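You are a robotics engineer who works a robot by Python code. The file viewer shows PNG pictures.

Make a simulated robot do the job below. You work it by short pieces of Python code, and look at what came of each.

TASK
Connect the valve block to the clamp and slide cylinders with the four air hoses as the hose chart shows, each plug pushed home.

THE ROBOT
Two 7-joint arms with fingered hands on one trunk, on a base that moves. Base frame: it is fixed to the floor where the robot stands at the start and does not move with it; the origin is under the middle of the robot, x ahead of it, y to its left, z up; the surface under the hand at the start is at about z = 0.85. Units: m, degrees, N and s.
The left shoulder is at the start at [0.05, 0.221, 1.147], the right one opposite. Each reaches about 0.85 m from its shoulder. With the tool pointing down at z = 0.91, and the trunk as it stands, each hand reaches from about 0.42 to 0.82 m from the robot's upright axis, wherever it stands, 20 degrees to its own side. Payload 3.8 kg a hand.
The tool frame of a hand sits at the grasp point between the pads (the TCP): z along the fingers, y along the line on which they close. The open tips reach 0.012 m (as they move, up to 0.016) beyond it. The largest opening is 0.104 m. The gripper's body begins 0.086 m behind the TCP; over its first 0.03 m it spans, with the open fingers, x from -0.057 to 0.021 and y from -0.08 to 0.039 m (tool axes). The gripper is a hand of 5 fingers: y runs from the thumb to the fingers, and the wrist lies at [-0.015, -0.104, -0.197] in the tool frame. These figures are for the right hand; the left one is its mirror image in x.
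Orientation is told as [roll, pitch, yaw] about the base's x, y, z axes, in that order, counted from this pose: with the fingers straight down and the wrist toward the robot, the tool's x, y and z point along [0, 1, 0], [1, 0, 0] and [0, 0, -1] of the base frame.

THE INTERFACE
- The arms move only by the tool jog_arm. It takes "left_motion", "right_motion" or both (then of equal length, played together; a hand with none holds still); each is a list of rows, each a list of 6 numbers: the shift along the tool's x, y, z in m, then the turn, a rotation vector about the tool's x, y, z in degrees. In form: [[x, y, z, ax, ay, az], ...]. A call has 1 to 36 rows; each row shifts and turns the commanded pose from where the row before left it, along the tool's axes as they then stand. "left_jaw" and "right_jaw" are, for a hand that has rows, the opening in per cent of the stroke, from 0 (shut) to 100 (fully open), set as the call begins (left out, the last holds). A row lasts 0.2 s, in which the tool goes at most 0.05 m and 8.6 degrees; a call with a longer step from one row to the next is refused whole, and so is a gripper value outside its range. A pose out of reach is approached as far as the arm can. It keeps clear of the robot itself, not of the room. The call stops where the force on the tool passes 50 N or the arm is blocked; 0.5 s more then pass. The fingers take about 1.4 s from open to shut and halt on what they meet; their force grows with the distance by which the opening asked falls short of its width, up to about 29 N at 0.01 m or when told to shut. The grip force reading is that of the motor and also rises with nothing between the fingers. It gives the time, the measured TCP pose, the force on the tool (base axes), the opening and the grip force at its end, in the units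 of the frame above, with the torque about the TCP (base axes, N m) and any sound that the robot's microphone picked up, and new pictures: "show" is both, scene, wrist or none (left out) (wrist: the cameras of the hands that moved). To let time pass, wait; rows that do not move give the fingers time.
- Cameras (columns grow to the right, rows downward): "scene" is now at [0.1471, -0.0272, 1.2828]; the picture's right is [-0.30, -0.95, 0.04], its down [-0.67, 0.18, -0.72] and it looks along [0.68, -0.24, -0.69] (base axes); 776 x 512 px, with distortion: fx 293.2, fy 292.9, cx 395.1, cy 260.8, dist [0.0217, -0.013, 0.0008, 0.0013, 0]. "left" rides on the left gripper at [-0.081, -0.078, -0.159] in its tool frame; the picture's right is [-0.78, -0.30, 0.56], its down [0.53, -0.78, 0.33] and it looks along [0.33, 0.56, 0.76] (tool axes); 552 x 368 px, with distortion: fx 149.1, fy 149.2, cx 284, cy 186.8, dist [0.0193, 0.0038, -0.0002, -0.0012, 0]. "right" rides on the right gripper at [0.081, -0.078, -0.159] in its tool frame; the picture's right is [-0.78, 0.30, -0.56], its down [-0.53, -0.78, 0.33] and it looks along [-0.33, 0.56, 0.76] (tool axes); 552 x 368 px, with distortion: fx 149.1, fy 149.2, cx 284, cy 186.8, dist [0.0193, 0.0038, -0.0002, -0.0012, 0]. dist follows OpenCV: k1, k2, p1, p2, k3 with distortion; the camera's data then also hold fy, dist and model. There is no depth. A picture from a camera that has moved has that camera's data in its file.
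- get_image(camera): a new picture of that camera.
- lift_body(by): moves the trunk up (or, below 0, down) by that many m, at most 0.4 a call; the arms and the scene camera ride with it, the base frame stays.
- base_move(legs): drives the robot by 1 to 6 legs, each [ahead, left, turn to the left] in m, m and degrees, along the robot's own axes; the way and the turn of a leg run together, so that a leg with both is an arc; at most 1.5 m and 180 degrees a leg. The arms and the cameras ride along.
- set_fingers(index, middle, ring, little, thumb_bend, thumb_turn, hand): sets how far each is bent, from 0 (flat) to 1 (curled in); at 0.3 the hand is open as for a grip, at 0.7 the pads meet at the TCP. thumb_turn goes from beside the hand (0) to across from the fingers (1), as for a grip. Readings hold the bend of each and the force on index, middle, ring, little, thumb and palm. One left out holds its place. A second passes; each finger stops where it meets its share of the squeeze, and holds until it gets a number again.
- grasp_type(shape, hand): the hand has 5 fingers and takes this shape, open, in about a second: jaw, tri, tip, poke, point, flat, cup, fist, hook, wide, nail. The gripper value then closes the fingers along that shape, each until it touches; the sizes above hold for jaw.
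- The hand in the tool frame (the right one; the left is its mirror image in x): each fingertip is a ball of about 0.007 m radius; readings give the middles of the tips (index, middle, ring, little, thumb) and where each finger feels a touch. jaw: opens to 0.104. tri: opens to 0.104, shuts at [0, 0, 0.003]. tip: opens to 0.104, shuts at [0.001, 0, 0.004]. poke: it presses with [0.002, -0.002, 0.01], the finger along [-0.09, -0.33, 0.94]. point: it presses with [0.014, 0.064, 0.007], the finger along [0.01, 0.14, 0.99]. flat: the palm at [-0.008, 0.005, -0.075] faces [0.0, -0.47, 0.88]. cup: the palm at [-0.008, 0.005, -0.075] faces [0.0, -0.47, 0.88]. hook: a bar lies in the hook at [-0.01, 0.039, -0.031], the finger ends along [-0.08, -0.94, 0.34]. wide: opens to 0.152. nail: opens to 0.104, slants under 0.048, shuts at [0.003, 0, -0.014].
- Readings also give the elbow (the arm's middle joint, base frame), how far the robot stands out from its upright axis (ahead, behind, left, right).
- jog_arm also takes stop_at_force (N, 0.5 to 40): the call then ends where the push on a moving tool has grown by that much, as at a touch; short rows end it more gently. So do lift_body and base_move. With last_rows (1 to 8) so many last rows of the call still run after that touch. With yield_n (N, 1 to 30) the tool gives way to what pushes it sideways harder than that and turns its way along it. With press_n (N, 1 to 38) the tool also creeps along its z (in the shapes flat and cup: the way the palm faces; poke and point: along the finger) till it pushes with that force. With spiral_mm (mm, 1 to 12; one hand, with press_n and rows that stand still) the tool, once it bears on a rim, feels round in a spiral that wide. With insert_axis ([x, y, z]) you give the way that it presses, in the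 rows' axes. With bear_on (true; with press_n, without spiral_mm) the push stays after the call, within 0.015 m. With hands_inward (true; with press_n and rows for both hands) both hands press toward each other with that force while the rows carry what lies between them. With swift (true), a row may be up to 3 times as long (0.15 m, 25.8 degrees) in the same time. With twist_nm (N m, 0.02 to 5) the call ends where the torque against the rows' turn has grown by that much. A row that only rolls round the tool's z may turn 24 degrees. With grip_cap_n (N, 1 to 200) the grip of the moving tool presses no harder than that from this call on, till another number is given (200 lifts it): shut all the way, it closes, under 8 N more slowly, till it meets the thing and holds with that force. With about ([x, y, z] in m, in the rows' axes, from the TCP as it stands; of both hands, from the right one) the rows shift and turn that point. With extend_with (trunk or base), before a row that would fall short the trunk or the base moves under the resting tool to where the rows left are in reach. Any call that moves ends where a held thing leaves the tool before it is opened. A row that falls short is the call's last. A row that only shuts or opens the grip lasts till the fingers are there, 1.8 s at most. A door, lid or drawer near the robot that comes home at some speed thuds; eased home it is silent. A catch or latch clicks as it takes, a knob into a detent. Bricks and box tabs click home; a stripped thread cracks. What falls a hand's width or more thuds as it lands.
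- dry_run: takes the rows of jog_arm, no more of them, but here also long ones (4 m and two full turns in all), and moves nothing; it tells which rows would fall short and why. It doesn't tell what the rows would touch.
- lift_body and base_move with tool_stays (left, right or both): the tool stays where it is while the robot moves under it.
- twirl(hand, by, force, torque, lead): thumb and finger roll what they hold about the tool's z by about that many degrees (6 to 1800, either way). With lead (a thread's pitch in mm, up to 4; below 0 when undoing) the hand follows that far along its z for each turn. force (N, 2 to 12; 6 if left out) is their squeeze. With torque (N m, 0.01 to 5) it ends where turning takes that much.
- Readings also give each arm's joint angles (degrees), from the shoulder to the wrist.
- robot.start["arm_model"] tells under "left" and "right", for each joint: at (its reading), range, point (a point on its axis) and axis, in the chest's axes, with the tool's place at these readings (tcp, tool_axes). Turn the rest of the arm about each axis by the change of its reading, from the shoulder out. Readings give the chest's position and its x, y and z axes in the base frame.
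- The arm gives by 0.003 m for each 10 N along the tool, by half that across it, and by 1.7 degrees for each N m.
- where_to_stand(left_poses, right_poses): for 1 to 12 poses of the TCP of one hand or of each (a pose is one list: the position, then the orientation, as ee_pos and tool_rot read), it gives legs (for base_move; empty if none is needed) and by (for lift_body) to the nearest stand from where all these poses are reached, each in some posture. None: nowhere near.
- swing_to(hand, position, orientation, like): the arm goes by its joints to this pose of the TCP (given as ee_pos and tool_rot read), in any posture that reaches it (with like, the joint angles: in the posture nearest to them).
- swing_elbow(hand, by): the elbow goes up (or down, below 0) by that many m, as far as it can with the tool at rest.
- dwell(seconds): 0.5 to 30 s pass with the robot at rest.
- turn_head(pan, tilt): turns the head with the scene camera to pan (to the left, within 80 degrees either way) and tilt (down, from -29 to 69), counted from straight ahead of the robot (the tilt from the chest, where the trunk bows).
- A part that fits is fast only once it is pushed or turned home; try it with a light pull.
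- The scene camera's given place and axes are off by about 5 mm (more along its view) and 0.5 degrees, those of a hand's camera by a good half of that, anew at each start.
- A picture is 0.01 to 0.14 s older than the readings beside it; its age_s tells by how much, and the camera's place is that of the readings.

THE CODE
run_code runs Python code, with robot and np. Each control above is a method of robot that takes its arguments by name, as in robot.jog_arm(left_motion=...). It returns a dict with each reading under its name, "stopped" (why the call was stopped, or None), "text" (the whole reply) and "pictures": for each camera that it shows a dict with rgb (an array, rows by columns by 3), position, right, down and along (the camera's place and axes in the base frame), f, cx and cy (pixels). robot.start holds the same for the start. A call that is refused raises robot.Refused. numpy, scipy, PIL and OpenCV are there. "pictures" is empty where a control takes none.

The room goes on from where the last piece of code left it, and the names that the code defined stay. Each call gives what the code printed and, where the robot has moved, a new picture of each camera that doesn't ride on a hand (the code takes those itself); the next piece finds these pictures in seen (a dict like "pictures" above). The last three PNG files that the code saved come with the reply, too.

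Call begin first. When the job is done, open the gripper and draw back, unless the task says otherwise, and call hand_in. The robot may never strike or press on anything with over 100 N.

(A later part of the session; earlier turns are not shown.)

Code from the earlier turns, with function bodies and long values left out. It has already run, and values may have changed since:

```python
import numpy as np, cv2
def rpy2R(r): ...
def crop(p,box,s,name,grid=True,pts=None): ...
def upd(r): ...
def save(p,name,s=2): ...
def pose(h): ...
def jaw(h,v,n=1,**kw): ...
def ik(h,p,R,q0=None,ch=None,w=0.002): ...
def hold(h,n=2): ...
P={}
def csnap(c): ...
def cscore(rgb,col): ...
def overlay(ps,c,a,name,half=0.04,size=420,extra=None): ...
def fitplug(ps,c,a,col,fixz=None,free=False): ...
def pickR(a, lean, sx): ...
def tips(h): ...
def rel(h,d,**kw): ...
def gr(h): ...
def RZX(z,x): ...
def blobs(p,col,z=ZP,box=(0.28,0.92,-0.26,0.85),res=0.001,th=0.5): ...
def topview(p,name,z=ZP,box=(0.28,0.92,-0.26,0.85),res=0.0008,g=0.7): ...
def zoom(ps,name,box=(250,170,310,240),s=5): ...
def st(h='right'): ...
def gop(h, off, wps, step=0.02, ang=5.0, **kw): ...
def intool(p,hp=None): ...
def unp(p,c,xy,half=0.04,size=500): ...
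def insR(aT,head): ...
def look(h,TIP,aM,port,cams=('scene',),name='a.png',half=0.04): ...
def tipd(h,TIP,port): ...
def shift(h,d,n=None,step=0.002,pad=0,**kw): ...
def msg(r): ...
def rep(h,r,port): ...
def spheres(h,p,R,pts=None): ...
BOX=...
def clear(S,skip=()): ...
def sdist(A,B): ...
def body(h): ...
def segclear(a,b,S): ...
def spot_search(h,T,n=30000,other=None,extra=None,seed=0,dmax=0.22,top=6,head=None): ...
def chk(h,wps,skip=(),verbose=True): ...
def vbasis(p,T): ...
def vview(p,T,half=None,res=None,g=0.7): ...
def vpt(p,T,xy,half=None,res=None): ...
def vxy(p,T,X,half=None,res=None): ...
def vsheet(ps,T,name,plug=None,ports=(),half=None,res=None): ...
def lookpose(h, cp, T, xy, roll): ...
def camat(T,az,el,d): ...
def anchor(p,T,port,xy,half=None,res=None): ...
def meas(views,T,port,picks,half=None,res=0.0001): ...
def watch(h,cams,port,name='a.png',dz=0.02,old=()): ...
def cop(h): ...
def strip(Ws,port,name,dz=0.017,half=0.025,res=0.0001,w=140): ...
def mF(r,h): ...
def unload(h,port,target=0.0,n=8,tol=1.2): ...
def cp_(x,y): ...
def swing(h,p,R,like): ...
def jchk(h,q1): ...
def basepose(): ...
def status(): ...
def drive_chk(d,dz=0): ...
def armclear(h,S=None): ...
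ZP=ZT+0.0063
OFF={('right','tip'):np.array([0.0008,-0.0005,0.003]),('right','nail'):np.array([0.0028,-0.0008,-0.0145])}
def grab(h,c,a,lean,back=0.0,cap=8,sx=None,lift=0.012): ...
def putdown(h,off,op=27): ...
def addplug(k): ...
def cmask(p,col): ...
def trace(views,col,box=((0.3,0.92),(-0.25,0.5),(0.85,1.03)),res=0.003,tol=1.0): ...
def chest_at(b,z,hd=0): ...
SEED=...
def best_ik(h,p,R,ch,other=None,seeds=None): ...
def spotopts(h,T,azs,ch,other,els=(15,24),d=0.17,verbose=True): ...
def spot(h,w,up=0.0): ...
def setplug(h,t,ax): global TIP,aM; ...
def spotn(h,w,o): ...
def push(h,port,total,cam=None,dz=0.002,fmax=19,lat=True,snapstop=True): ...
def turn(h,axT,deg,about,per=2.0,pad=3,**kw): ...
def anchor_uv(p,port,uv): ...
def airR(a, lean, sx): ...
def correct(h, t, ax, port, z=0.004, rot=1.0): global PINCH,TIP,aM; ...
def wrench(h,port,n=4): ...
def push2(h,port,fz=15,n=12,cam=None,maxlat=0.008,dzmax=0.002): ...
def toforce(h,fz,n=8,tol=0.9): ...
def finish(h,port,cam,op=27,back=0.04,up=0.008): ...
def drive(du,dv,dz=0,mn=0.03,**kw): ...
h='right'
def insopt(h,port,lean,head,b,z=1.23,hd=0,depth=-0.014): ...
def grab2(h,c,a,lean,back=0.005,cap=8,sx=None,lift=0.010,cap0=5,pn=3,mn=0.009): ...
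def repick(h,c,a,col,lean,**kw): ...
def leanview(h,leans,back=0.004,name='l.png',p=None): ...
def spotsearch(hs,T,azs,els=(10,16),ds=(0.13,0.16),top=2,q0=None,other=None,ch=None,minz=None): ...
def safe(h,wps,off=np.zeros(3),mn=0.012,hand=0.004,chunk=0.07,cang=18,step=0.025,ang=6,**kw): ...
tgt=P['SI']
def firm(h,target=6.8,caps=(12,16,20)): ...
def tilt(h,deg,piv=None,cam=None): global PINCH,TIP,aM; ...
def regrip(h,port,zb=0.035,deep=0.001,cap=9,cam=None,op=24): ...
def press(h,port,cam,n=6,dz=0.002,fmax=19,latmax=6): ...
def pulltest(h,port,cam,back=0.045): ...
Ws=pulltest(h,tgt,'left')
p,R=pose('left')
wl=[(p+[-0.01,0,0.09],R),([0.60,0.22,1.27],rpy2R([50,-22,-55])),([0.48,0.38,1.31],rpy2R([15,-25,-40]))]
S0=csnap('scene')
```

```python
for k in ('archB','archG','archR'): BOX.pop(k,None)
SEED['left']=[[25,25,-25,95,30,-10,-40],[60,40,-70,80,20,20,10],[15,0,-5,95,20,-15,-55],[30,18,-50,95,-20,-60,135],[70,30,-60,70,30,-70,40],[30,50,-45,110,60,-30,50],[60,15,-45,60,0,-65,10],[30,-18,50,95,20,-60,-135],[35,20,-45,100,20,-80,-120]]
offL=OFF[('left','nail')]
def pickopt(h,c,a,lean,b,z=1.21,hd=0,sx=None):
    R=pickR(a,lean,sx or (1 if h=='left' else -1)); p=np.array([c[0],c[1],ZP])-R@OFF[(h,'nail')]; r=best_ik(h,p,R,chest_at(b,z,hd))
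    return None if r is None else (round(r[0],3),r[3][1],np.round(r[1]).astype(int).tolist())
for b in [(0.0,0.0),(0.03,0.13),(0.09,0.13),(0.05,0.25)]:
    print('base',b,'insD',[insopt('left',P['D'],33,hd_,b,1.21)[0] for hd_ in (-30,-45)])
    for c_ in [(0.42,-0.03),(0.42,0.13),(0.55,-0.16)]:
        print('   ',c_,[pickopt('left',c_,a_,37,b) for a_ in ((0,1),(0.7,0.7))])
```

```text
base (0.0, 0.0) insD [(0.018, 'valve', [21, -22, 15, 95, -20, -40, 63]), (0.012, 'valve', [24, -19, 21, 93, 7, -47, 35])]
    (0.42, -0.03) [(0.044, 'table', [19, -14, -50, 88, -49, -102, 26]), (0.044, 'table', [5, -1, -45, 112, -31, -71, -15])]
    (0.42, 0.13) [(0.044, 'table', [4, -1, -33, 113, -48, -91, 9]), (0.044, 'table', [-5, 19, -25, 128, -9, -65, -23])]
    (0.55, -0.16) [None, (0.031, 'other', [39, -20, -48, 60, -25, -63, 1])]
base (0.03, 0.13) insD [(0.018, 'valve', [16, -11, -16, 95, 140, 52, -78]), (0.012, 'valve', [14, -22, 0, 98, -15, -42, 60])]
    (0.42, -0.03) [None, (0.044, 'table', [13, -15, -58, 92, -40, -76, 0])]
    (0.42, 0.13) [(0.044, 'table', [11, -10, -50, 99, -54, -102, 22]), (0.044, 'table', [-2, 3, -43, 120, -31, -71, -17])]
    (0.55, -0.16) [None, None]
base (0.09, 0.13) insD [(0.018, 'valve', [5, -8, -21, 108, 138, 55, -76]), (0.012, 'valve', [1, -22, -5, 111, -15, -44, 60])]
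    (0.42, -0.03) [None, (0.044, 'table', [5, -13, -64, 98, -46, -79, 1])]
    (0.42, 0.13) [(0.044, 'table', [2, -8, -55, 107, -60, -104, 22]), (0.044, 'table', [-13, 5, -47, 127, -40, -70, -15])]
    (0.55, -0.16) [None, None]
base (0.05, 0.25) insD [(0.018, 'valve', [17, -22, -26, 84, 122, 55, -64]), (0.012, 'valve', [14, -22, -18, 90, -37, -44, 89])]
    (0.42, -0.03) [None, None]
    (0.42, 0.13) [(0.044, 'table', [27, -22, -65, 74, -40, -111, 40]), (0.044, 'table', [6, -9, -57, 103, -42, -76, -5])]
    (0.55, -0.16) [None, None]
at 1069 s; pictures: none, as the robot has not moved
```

```python
for hh in ('left','right'):
    m=robot.start['arm_model'][hh]
    print(hh,[j['range'] for j in m['joints']] if 'joints' in m else m)
for port in 'DCBA':
  for b in [(0.0,0.0),(0.09,0.13),(0.03,0.13),(0.03,0.06)]:
    for head in (-30,):
        _,hc,p_,R_=insopt('left',P[port],33,head,b,1.21,depth=-0.005); out=[]
        for s_ in ([30,30,-40,100,-10,-70,120],[30,10,-20,100,-10,-60,80]):
            q,e1,e2,pts=ik('left',p_,R_,s_,chest_at(b,1.21)); S=spheres('left',p_,R_,pts)
            out.append((np.round(q).astype(int).tolist(),round(e1,4),list(clear(S[11:]).items())[:2]))
        print(port,b,head,out[0],hc[0])
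```

```text
left {'at': [47.38, 30.38, -8.16, 121.23, 33.86, -114.82, 23.86], 'range': [[-66.0, 170.0], [-23.0, 147.0], [-147.0, 147.0], [2.0, 144.0], [-164.0, 164.0], [-115.0, 115.0], [-172.0, 172.0]], 'point': [[0.0397, 0.1521, 0.0002], [0.0397, 0.2211, 0.0002], [0.0953, 0.2654, -0.0509], [0.2465, 0.3652, -0.1502], [0.304, 0.3376, -0.0618], [0.3684, 0.2558, 0.1354], [0.4074, 0.2558, 0.0966]], 'axis': [[0.0, -1.0, 0.0], [0.677, 0.0, 0.736], [-0.6349, -0.5058, 0.584], [0.2724, -0.8539, -0.4434], [-0.2891, 0.3669, -0.8842], [-0.285, -0.9147, -0.2864], [-0.7081, -0.0004, 0.7061]], 'slides': [False, False, False, False, False, False, False], 'tcp': [0.4996, 0.2408, -0.0451], 'tool_axes': [[-0.0006, 1.0, -0.0001], [0.9901, 0.0007, 0.1406], [0.1406, 0.0, -0.9901]]}
right {'at': [75.83, 55.63, -48.01, 130.61, 60.22, -100.12, 60.41], 'range': [[-66.0, 170.0], [-23.0, 147.0], [-147.0, 147.0], [2.0, 144.0], [-164.0, 164.0], [-115.0, 115.0], [-172.0, 172.0]], 'point': [[0.0397, -0.1521, 0.0002], [0.0397, -0.2211, 0.0002], [0.0876, -0.2934, -0.0119], [0.222, -0.4497, -0.0253], [0.2719, -0.3703, 0.0303], [0.3209, -0.1795, 0.1348], [0.3598, -0.1795, 0.096]], 'axis': [[0.0, -1.0, 0.0], [-0.2446, 0.0, -0.9696], [0.5475, -0.8254, -0.1381], [-0.3536, -0.3777, 0.8557], [0.2194, 0.8558, 0.4685], [0.6136, -0.4944, 0.6157], [0.7082, -0.0005, -0.706]], 'slides': [False, False, False, False, False, False, False], 'tcp': [0.452, -0.1646, -0.0458], 'tool_axes': [[0.0008, 1.0, 0.0001], [0.9901, -0.0008, 0.1407], [0.1407, 0.0, -0.9901]]}
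D (0.0, 0.0) -30 ([31, 31, -35, 96, -10, -56, 126], np.float64(0.0), [('valve', (0.026, 0)), ('plate', (0.064, 0))]) ('valve', (-0.003, 6))
D (0.09, 0.13) -30 ([25, 22, -46, 109, -26, -74, 132], np.float64(0.0), [('valve', (0.026, 0)), ('table', (0.042, 9))]) ('valve', (-0.003, 6))
D (0.03, 0.13) -30 ([33, 17, -45, 96, -23, -69, 131], np.float64(0.0), [('valve', (0.026, 0)), ('table', (0.064, 9))]) ('valve', (-0.003, 6))
D (0.03, 0.06) -30 ([29, 27, -39, 101, -17, -64, 129], np.float64(0.0), [('valve', (0.026, 0)), ('plate', (0.064, 0))]) ('valve', (-0.003, 6))
C (0.0, 0.0) -30 ([29, 36, -33, 96, -6, -53, 125], np.float64(0.0), [('valve', (0.025, 0)), ('plate', (0.064, 0))]) ('valve', (-0.003, 6))
C (0.09, 0.13) -30 ([23, 27, -43, 112, -23, -72, 131], np.float64(0.0), [('valve', (0.025, 0)), ('table', (0.052, 9))]) ('valve', (-0.003, 6))
C (0.03, 0.13) -30 ([31, 22, -42, 99, -20, -66, 130], np.float64(0.0), [('valve', (0.025, 0)), ('plate', (0.064, 0))]) ('valve', (-0.003, 6))
C (0.03, 0.06) -30 ([27, 32, -36, 102, -13, -61, 128], np.float64(0.0), [('valve', (0.025, 0)), ('plate', (0.064, 0))]) ('valve', (-0.003, 6))
B (0.0, 0.0) -30 ([28, 40, -30, 95, -2, -49, 123], np.float64(0.0), [('valve', (0.025, 0)), ('chart', (0.049, 2))]) ('valve', (-0.003, 6))
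B (0.09, 0.13) -30 ([20, 32, -39, 114, -19, -68, 131], np.float64(0.0), [('valve', (0.025, 0)), ('chart', (0.049, 2))]) ('valve', (-0.003, 6))
B (0.03, 0.13) -30 ([29, 27, -39, 101, -16, -63, 129], np.float64(0.0), [('valve', (0.025, 0)), ('chart', (0.049, 2))]) ('valve', (-0.003, 6))
B (0.03, 0.06) -30 ([25, 36, -33, 103, -9, -57, 127], np.float64(0.0), [('valve', (0.025, 0)), ('chart', (0.049, 2))]) ('valve', (-0.003, 6))
A (0.0, 0.0) -30 ([27, 44, -29, 93, 2, -45, 122], np.float64(0.0), [('chart', (0.01, 2)), ('valve', (0.028, 0))]) ('valve', (0.002, 6))
A (0.09, 0.13) -30 ([18, 38, -34, 115, -15, -64, 131], np.float64(0.0), [('chart', (0.01, 2)), ('valve', (0.028, 0))]) ('valve', (0.002, 6))
A (0.03, 0.13) -30 ([27, 32, -36, 102, -13, -60, 128], np.float64(0.0), [('chart', (0.01, 2)), ('valve', (0.028, 0))]) ('valve', (0.002, 6))
A (0.03, 0.06) -30 ([24, 41, -30, 103, -5, -53, 126], np.float64(0.0), [('chart', (0.01, 2)), ('valve', (0.028, 0))]) ('valve', (0.002, 6))
at 1069 s; pictures: none, as the robot has not moved
```

```python
h='right'; off=OFF[(h,'nail')]
upd(robot.swing_elbow(hand='right',by=0.03))
drive(0,0,-0.05,mn=0.03)
jaw(h,20); S0=csnap('scene')
Rv=rpy2R([0,0,0])
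wps=[([0.79,-0.10,1.06],rpy2R([5,-8,5])),([0.83,-0.02,0.98],Rv),([0.83,0.01,0.90],Rv)]
ok=safe(h,wps,off); hold(h)
PR=csnap(h); topview(PR,'t.png',z=0.8525,box=(0.72,0.93,-0.08,0.22),res=0.0003); crop(csnap('scene'),(340,130,580,290),5,'a.png')
```

```text
None 
base (array([0.098 , 0.1278]), -0.40000000000000213) chest [0.1071 0.1299 1.153 ] [-0.226, 0.23]
left [0.4785 0.3776 1.2621] [ 15. -25. -40.] [63.7, 67.8, 8.1, 129.2, 92.8, -91.9, 9.8] [('chart', (0.166, 0)), ('table', (0.193, 20)), ('foot', (0.24, 20))]
right [ 0.6596 -0.1609  1.0923] [ 10. -18.   5.] [46.9, 51.4, -6.8, 112.4, 57.5, -79.5, 22.6] [('other', (0.076, 20)), ('table', (0.102, 20)), ('plugSI', (0.177, 0))]
arm-arm 0.437
right p [0.8314 0.0123 0.899 ] [ 0.3  0.1 -0.2] q [73.1, 8.3, -42.4, 47.6, 27.2, -66.5, 25.1] clr (0.05, 'wall', 11) 0.402 ff [0.0, 0.1, 0.0, 0.0, 0.0, 0.0]
at 1080 s; pictures: scene, t.png, a.png
```

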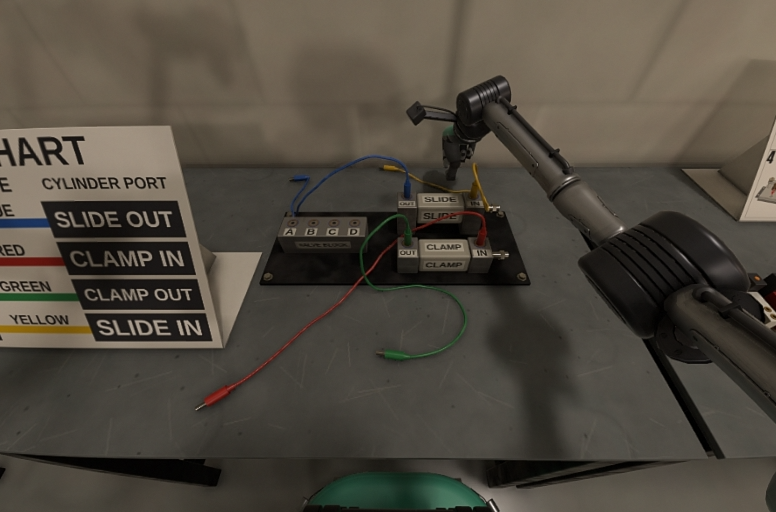

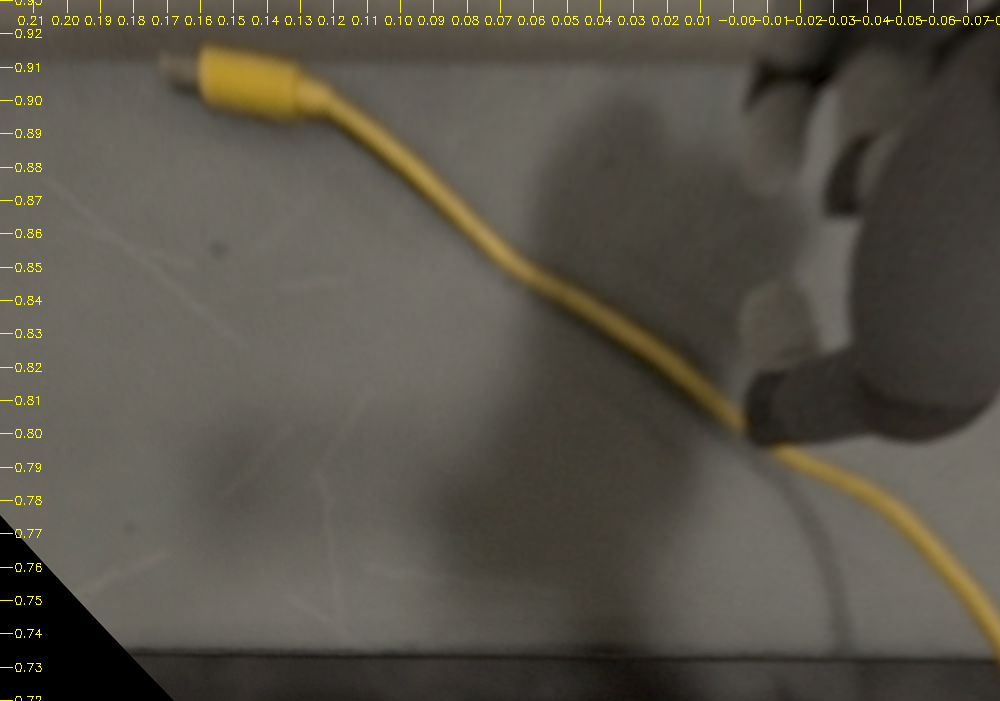

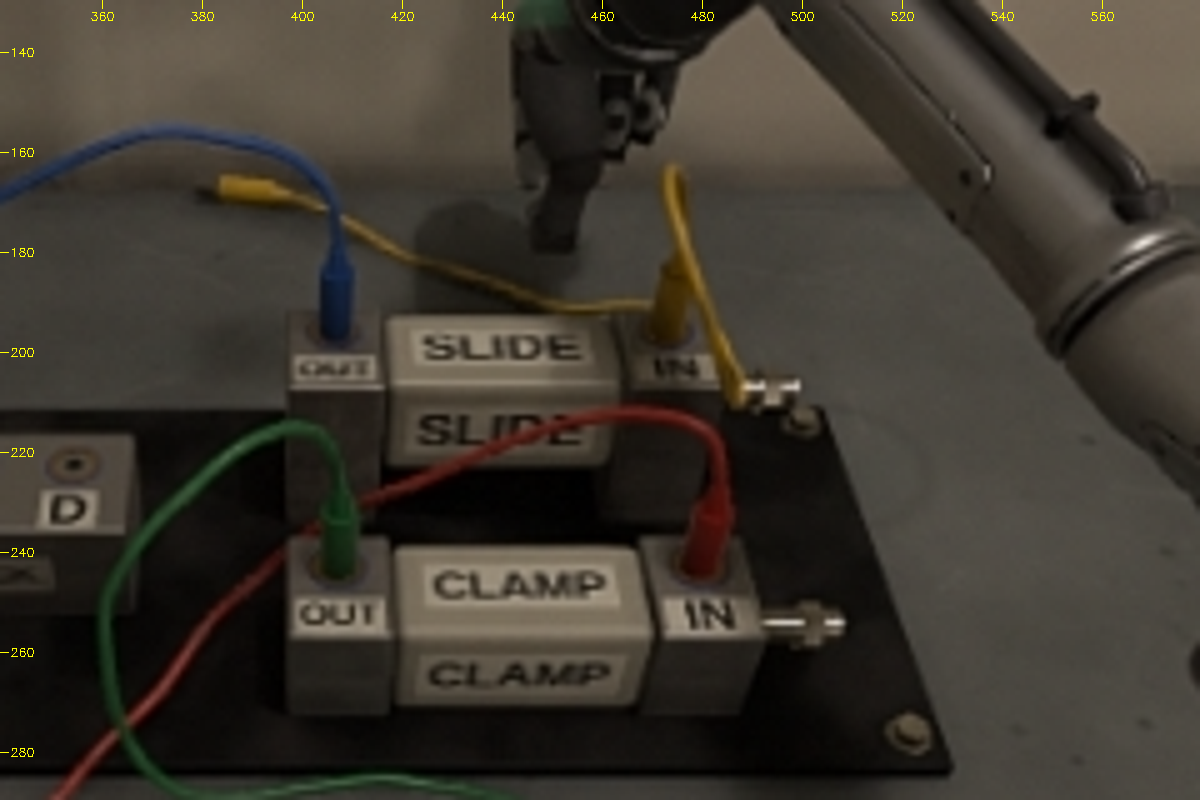

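```python
c=np.array([0.837,0.042,ZP]); a=np.array([-0.34,-0.94,0])
G=grab2(h,c,a,0,back=0.0,cap=6,cap0=6,lift=0.004)
r=shift(h,[-0.02,-0.025,0.002],step=0.008,pad=1); st(h)
topview(csnap(h),'t.png',z=0.8525,box=(0.72,0.93,-0.08,0.22),res=0.0004)
```

```text
right p [0.8343 0.0429 0.8815] [  0.1  -0.2 -19.7] q [78.1, -2.1, -49.1, 32.9, 16.9, -67.5, 50.4] clr (0.051, 'plugSO', 13) 0.379 ff [0.0, 0.1, 0.0, 0.0, 0.0, 0.0]
err [-1.5  0.4 -9.5]
touch z [0.856  0.8565] True [1.2, 0.0, 0.1, 0.0, 0.0, 0.0]
1086.5 None 0.0207 0.1 [2.8, 0.0, 0.0, 0.1, 0.0, 0.1] [[0.0053, 0.0125, -0.0079], None, None, None, None]
[0.8557 0.8566] [1.5284 1.9401 4.    ]
1089.6 None 0.0002 6.1 [2.4, 0.0, 0.0, 0.0, 0.5, 0.1] [[0.007, 0.0079, -0.0074], None, None, None, [-0.0007, -0.0042, -0.0072]]
[0.8563 0.8566] [-0.1518  0.2588  3.4   ]
1090.7 None 0.0002 5.7 [0.1, 0.0, 0.0, 0.0, 0.0, 0.0] [[0.007, 0.0079, -0.0074], None, None, None, [-0.0007, -0.0042, -0.0072]]
1091.4 None 0.0002 6.1 [0.0, 0.0, 0.0, 0.0, 0.0, 0.0] [[0.007, 0.0079, -0.0074], None, None, None, [-0.0007, -0.0042, -0.0072]]
1093.0 None 0.0002 6.0 [0.0, 0.1, 0.0, 0.1, 0.0, 0.0] [[0.007, 0.0079, -0.0074], None, None, None, [-0.0007, -0.0042, -0.0072]]
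at 1093 s; pictures: scene, g.png, t.png
```

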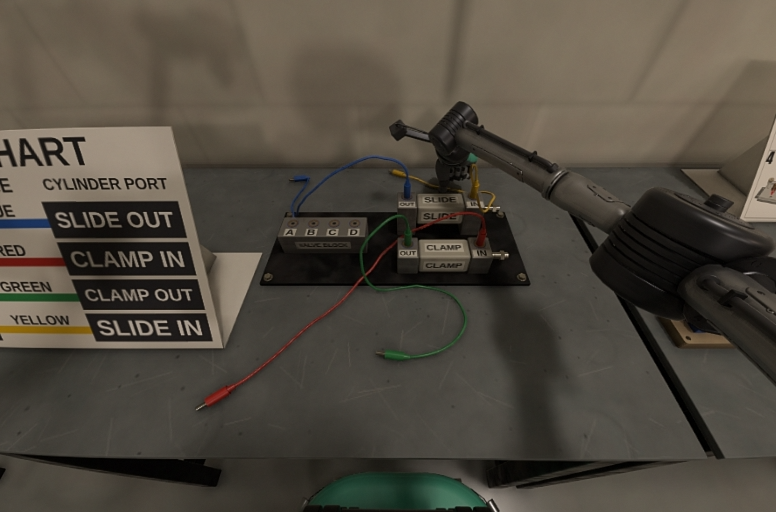

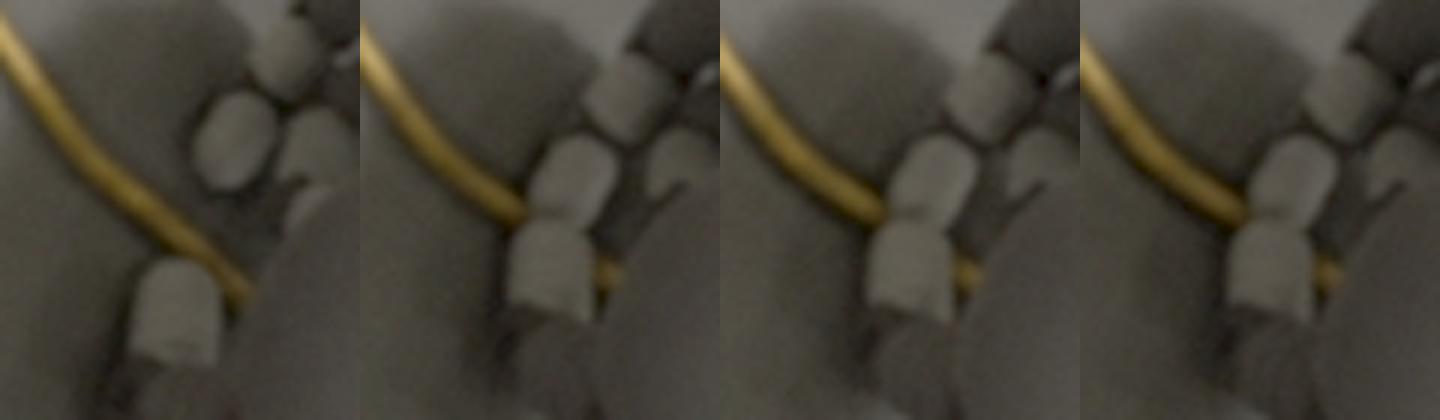

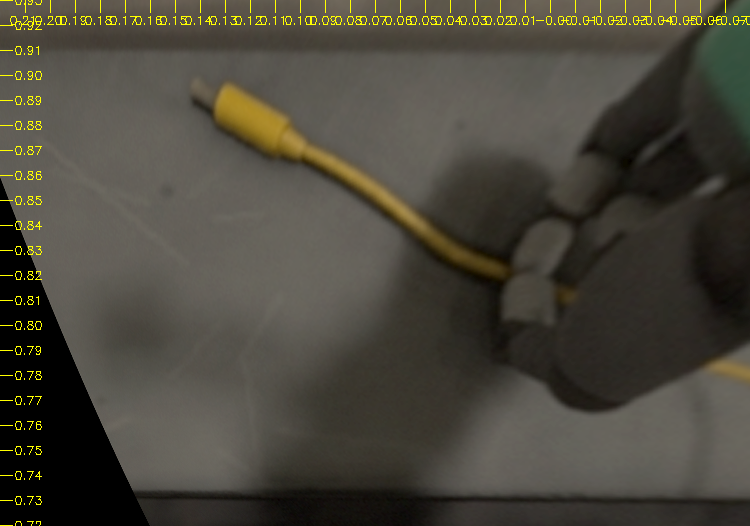

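```python
Rv=pickR([-0.34,-0.94,0],0,-1)
ok=safe(h,[([0.795,-0.08,0.866],Rv),([0.77,-0.17,0.868],Rv)],off,step=0.02,hand=0.0); hold(h); st(h)
topview(csnap(h),'t.png',z=0.854,box=(0.66,0.93,-0.26,0.12),res=0.0004); crop(csnap('scene'),(380,130,640,300),5,'a.png')
```

```text
ABORT (0.006, 'plugSI', 13) ('table', (-0.006, 0)) 0.4284168689542152 at [ 0.8065 -0.032   0.8643] [ -0.   0. -20.] [ 79.  20. -72.  57.  38. -68.  60.]
1093.7 None 0.0002 6.2 [0.1, 0.0, 0.1, 0.0, 0.1, 0.0] [[0.007, 0.0079, -0.0074], None, None, None, [-0.0007, -0.0042, -0.0072]]
at 1094 s; pictures: scene, t.png, a.png
```

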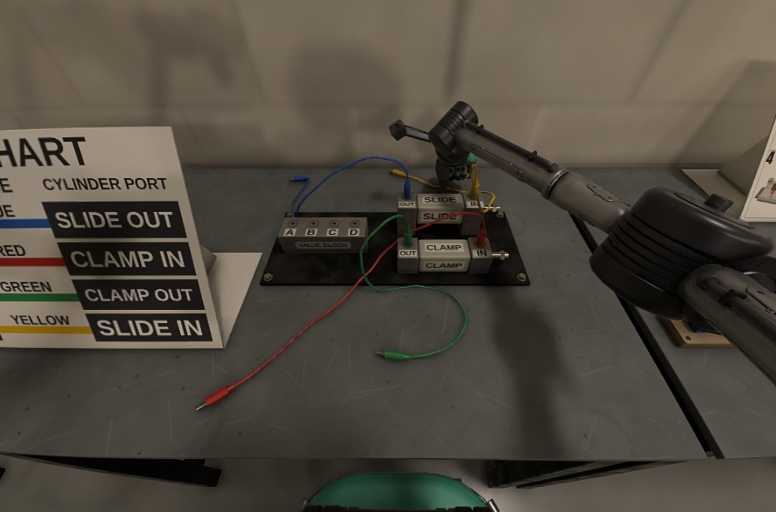

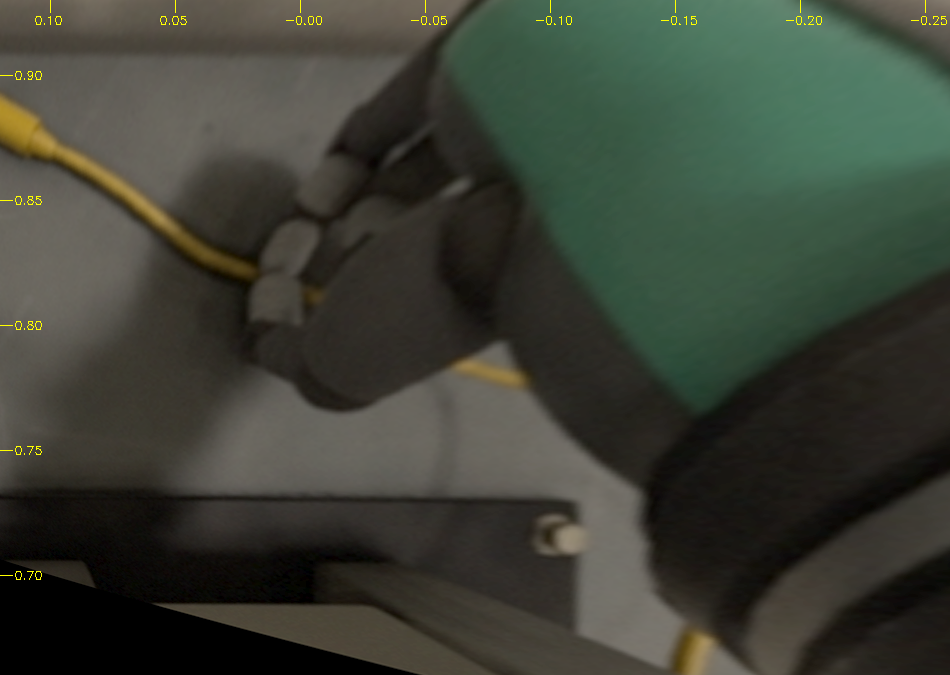

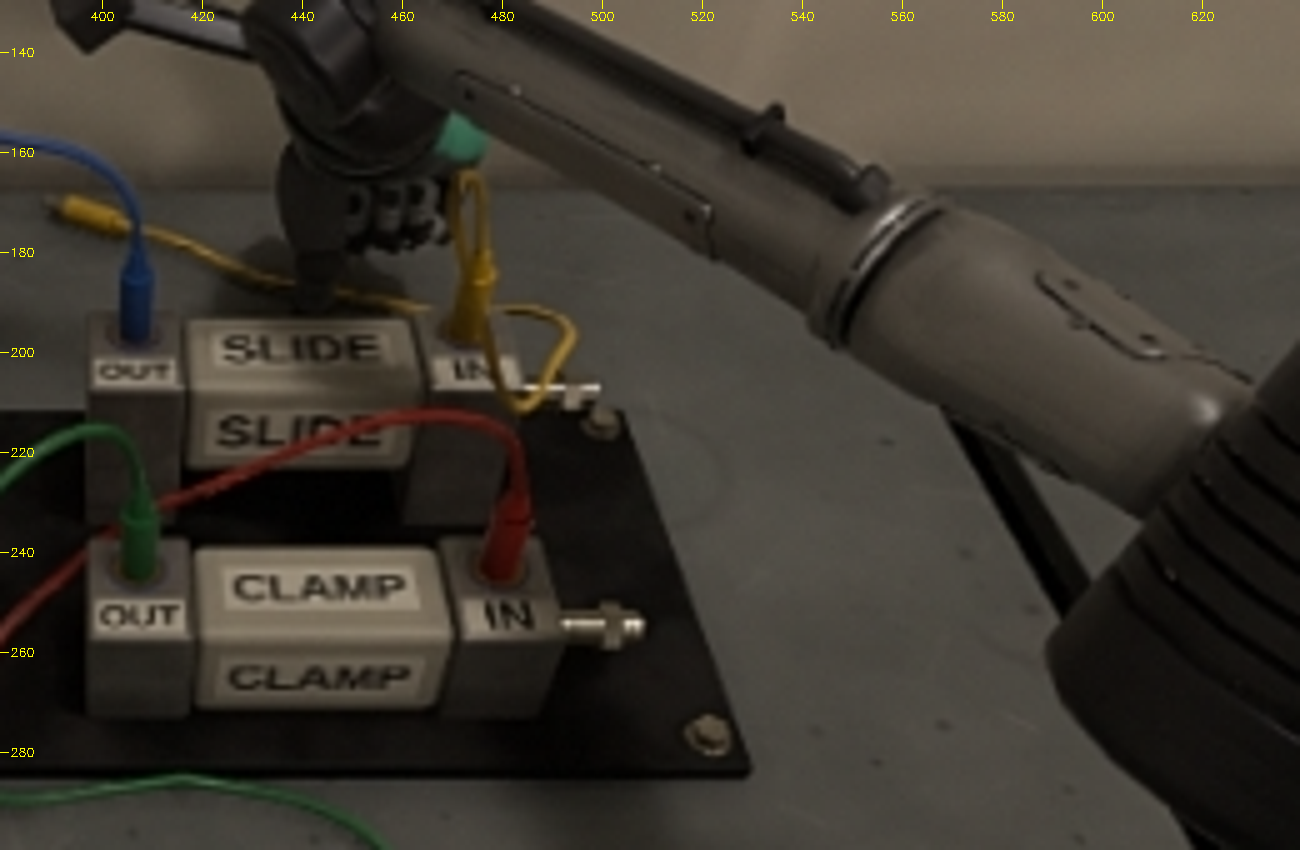

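```python
ok=safe(h,[([0.825,0.0,0.895],Rv),([0.825,-0.13,0.895],Rv),([0.78,-0.20,0.895],Rv)],off,step=0.02,hand=0.0); hold(h); st(h)
topview(csnap(h),'t.png',z=0.854,box=(0.66,0.93,-0.26,0.12),res=0.0004); crop(csnap('scene'),(380,130,640,300),5,'a.png')
```

```text
right p [ 0.7809 -0.1996  0.8942] [ -0.1   0.2 -19.6] q [76.6, 43.4, -66.6, 68.7, 46.9, -65.0, 46.3] clr (0.081, 'plugSI', 15) 0.492 ff [0.0, 0.0, 0.0, 0.0, 0.0, 0.1]
1100.5 None 0.0002 5.8 [0.0, 0.0, 0.1, 0.0, 0.0, 0.0] [[0.007, 0.0079, -0.0074], None, None, None, [-0.0007, -0.0042, -0.0072]]
at 1101 s; pictures: scene, t.png, a.png
```

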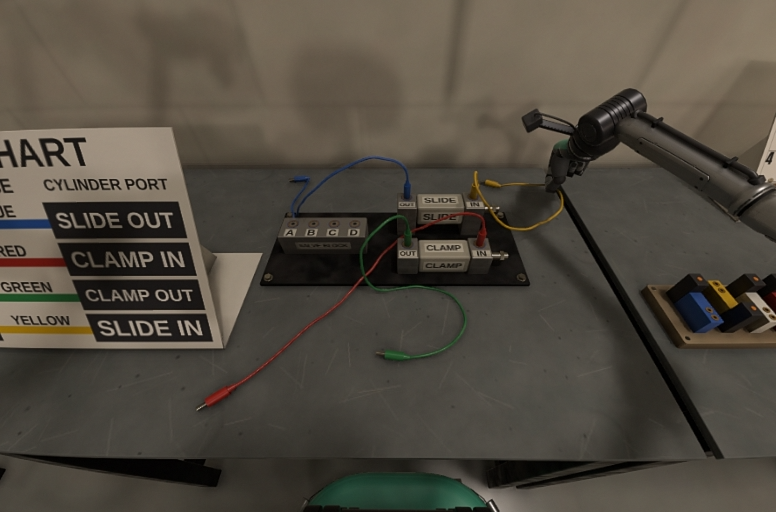

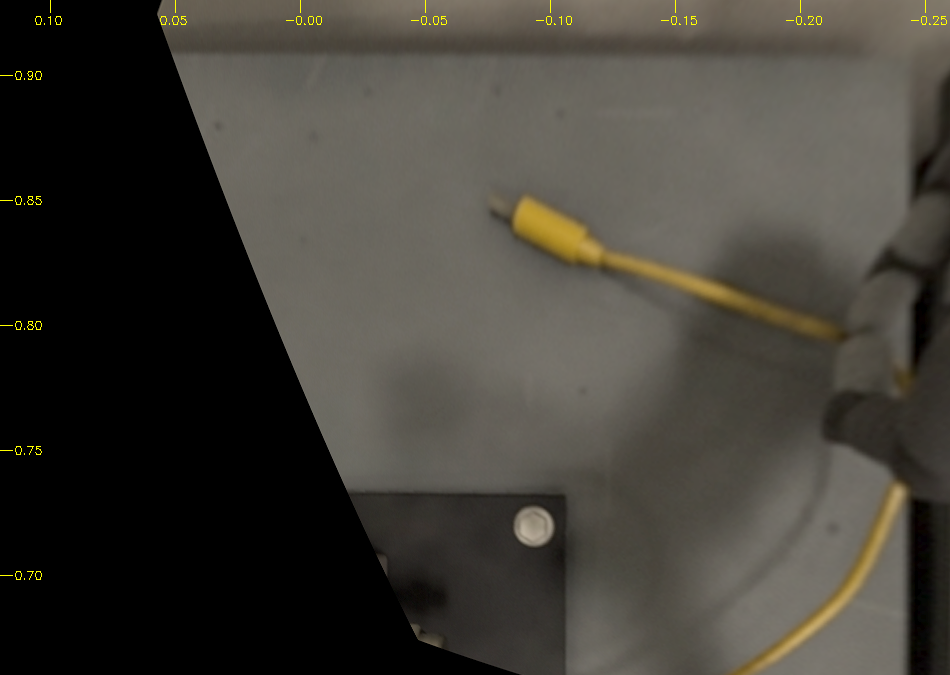

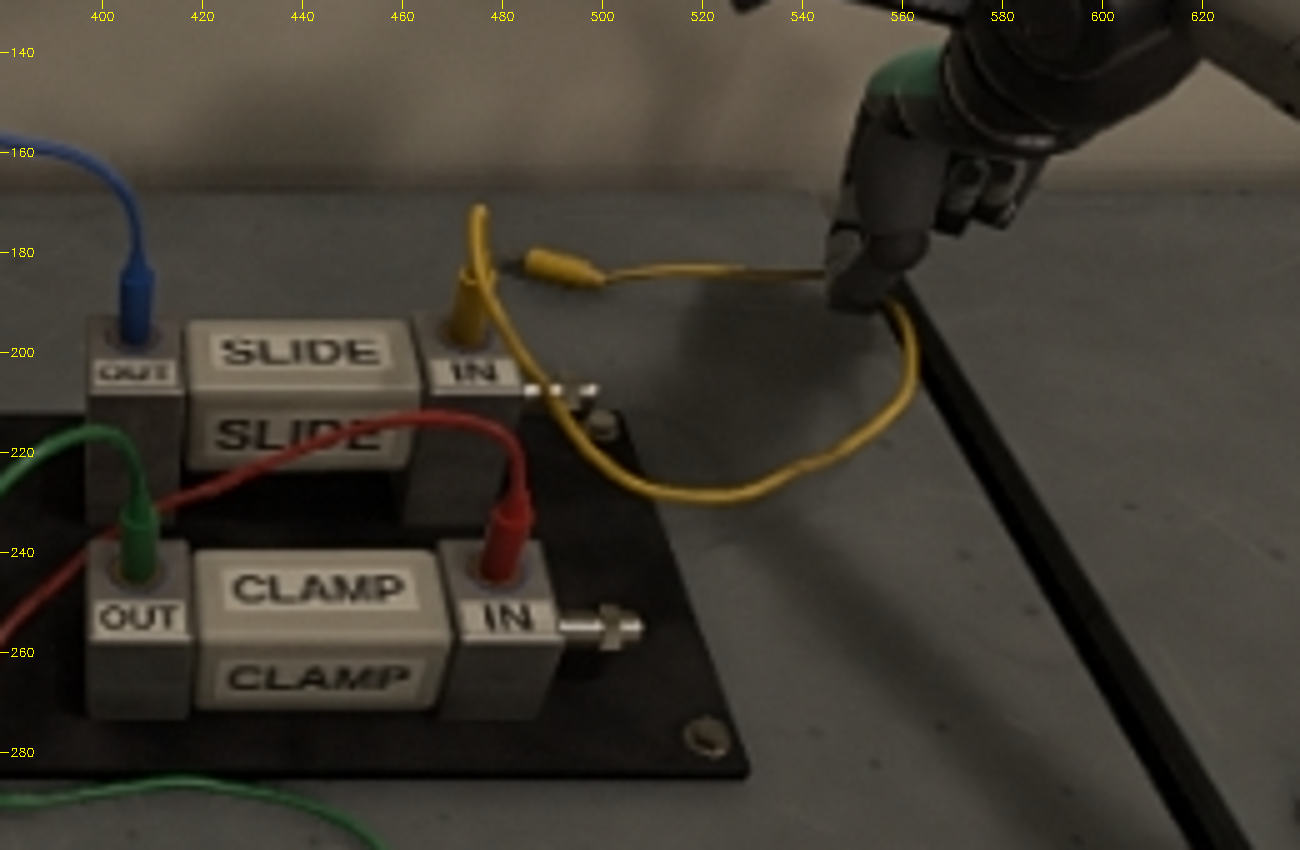

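```python
R2=pickR([0,-1,0],0,-1)
wps=[([0.74,-0.22,1.02],Rv),([0.58,-0.21,1.02],R2),([0.46,-0.12,1.02],R2)]
chk(h,wps+[([0.46,-0.17,0.87],R2)])
ok=safe(h,wps,off,step=0.02); hold(h,3); st(h)
crop(csnap('scene'),(380,130,776,450),3,'a.png'); save(csnap(h),'r.png',2)
```

```text
chk [('table', (0.014, 0)), ('other', (0.045, 8)), ('plate', (0.069, 4))] arm-arm 0.383 ikerr 0.0158 q [ 66. 102. -79. 143.  46. -49.  59.] | right hand would fall short: row 6, 7, 8 (row 6: joint 4 at its end (1 is at the shoulder); short by 0.03 m and 0.0 degrees; the last pose is in reach with the trunk moved by 0.05 m; with extend_with the robot looks for a place from which the rows are in reach
t=1110.7 stop=None right: p=[ 0.4852 -0.142   1.0057] rpy=[0.  0.  0.2] F=[ 0.5  0.6 -0.2] open=0.0002 g=5.8 ff=[0.1, 0.0, 0.1, 0.0, 0.1, 0.0] q=[73.6, 95.0, -52.7, 143.7, 73.0, -72.1, 52.5]
   >> right hand out of reach, approached as far as the arm can: row 2 (row 2: joint 4 at its end (1 is at the shoulder); short by 0.015 m and 0.0 degrees)
1111.8 None 0.0002 5.9 [0.0, 0.0, 0.0, 0.0, 0.0, 0.0] [[0.007, 0.0079, -0.0074], None, None, None, [-0.0007, -0.0042, -0.0072]]
at 1113 s; pictures: scene, a.png, r.png
```

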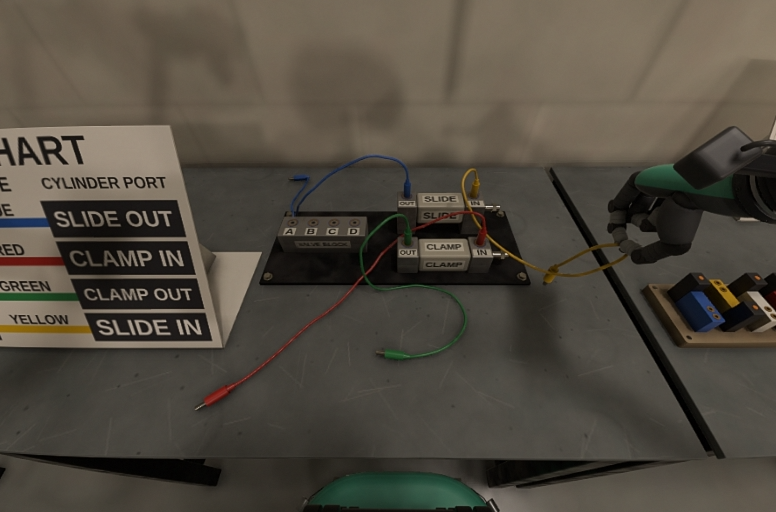

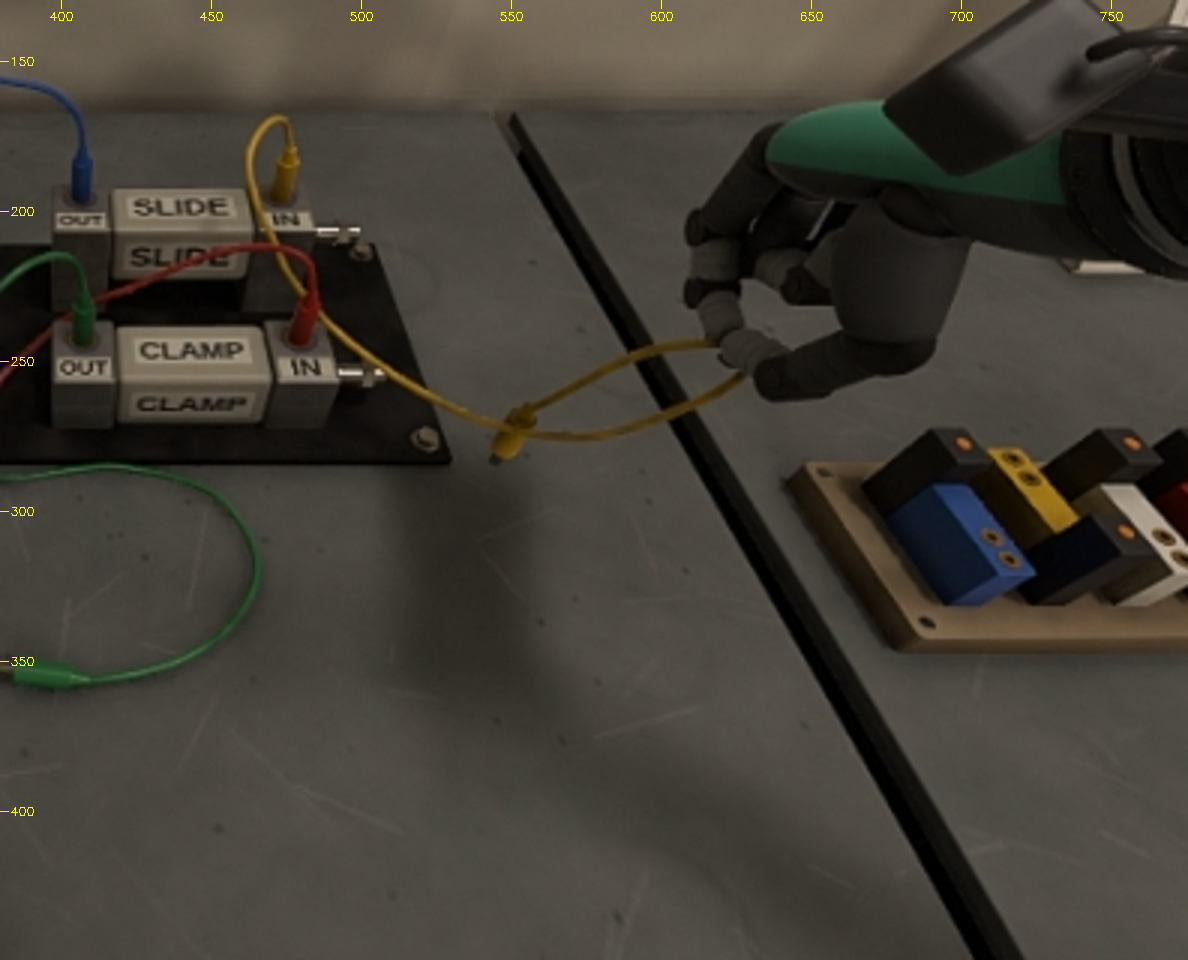

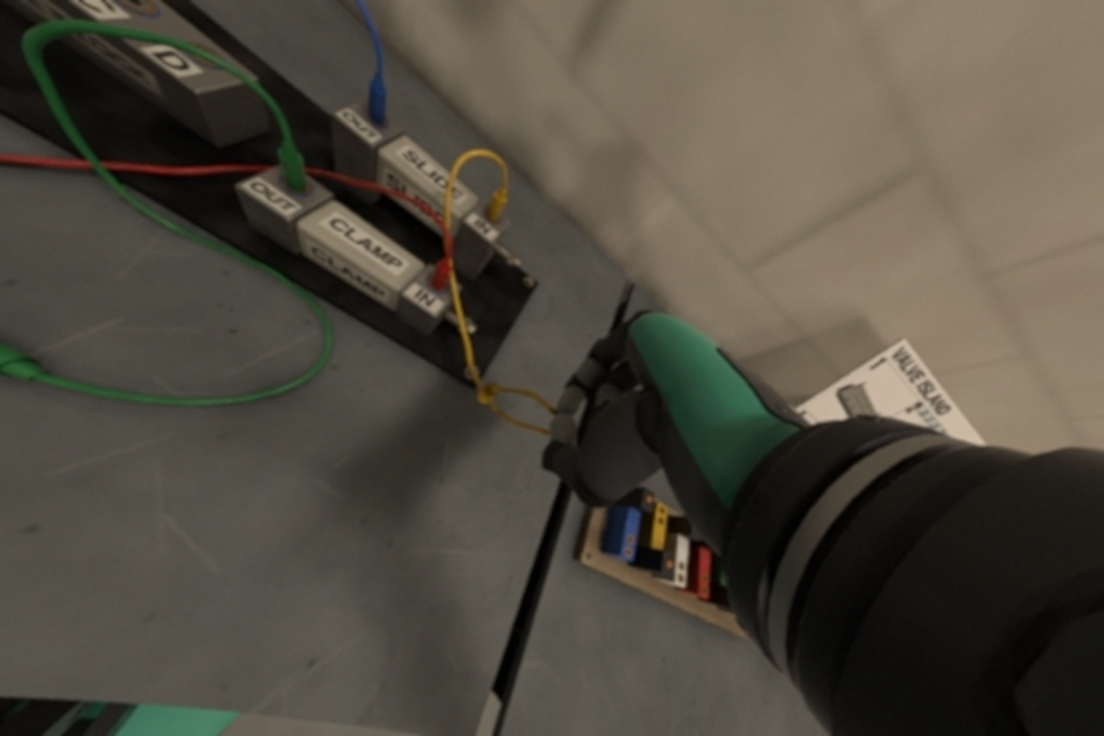

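```python
r=upd(robot.lift_body(by=0.055,tool_stays='right')); print(r['stopped'],msg(r))
r=upd(robot.base_move(legs=[[-0.10,0,0]],tool_stays='right')); print(r['stopped'],msg(r)); status()
R3=pickR([0.77,-0.64,0],0,-1)
ok=safe(h,[([0.45,-0.13,1.02],R3)],off,step=0.02); hold(h,3); st(h)
crop(csnap('scene'),(380,130,776,450),3,'a.png'); save(csnap(h),'r.png',2)
```

```text
None 
None 
base (array([-0.0048,  0.1327]), -0.40000000000000213) chest [-0.0102  0.1298  1.2123] [-0.284, 0.173]
left [0.38   0.379  1.3155] [ 15. -25. -40.] [57.3, 71.8, 6.0, 128.3, 93.0, -85.5, 8.2] [('chart', (0.27, 0)), ('table', (0.296, 20)), ('foot', (0.376, 20))]
right [ 0.4845 -0.1436  1.0057] [ 0. -0.  0.] [69.6, 74.0, -64.0, 120.8, 58.2, -68.9, 48.5] [('other', (0.139, 7)), ('table', (0.15, 0)), ('plugCI', (0.151, 1))]
arm-arm 0.415
right p [ 0.45   -0.1313  1.0204] [ 0.3 -0.2 50.3] q [66.2, 78.4, -60.0, 113.0, 98.7, -58.9, -21.1] clr (0.176, 'other', 12) 0.496 ff [0.1, 0.0, 0.1, 0.0, 0.0, 0.0]
1121.3 None 0.0002 6.1 [0.2, 0.1, 0.1, 0.1, 0.0, 0.0] [[0.007, 0.0079, -0.0074], None, None, None, [-0.0007, -0.0042, -0.0072]]
at 1121 s; pictures: scene, a.png, r.png
```

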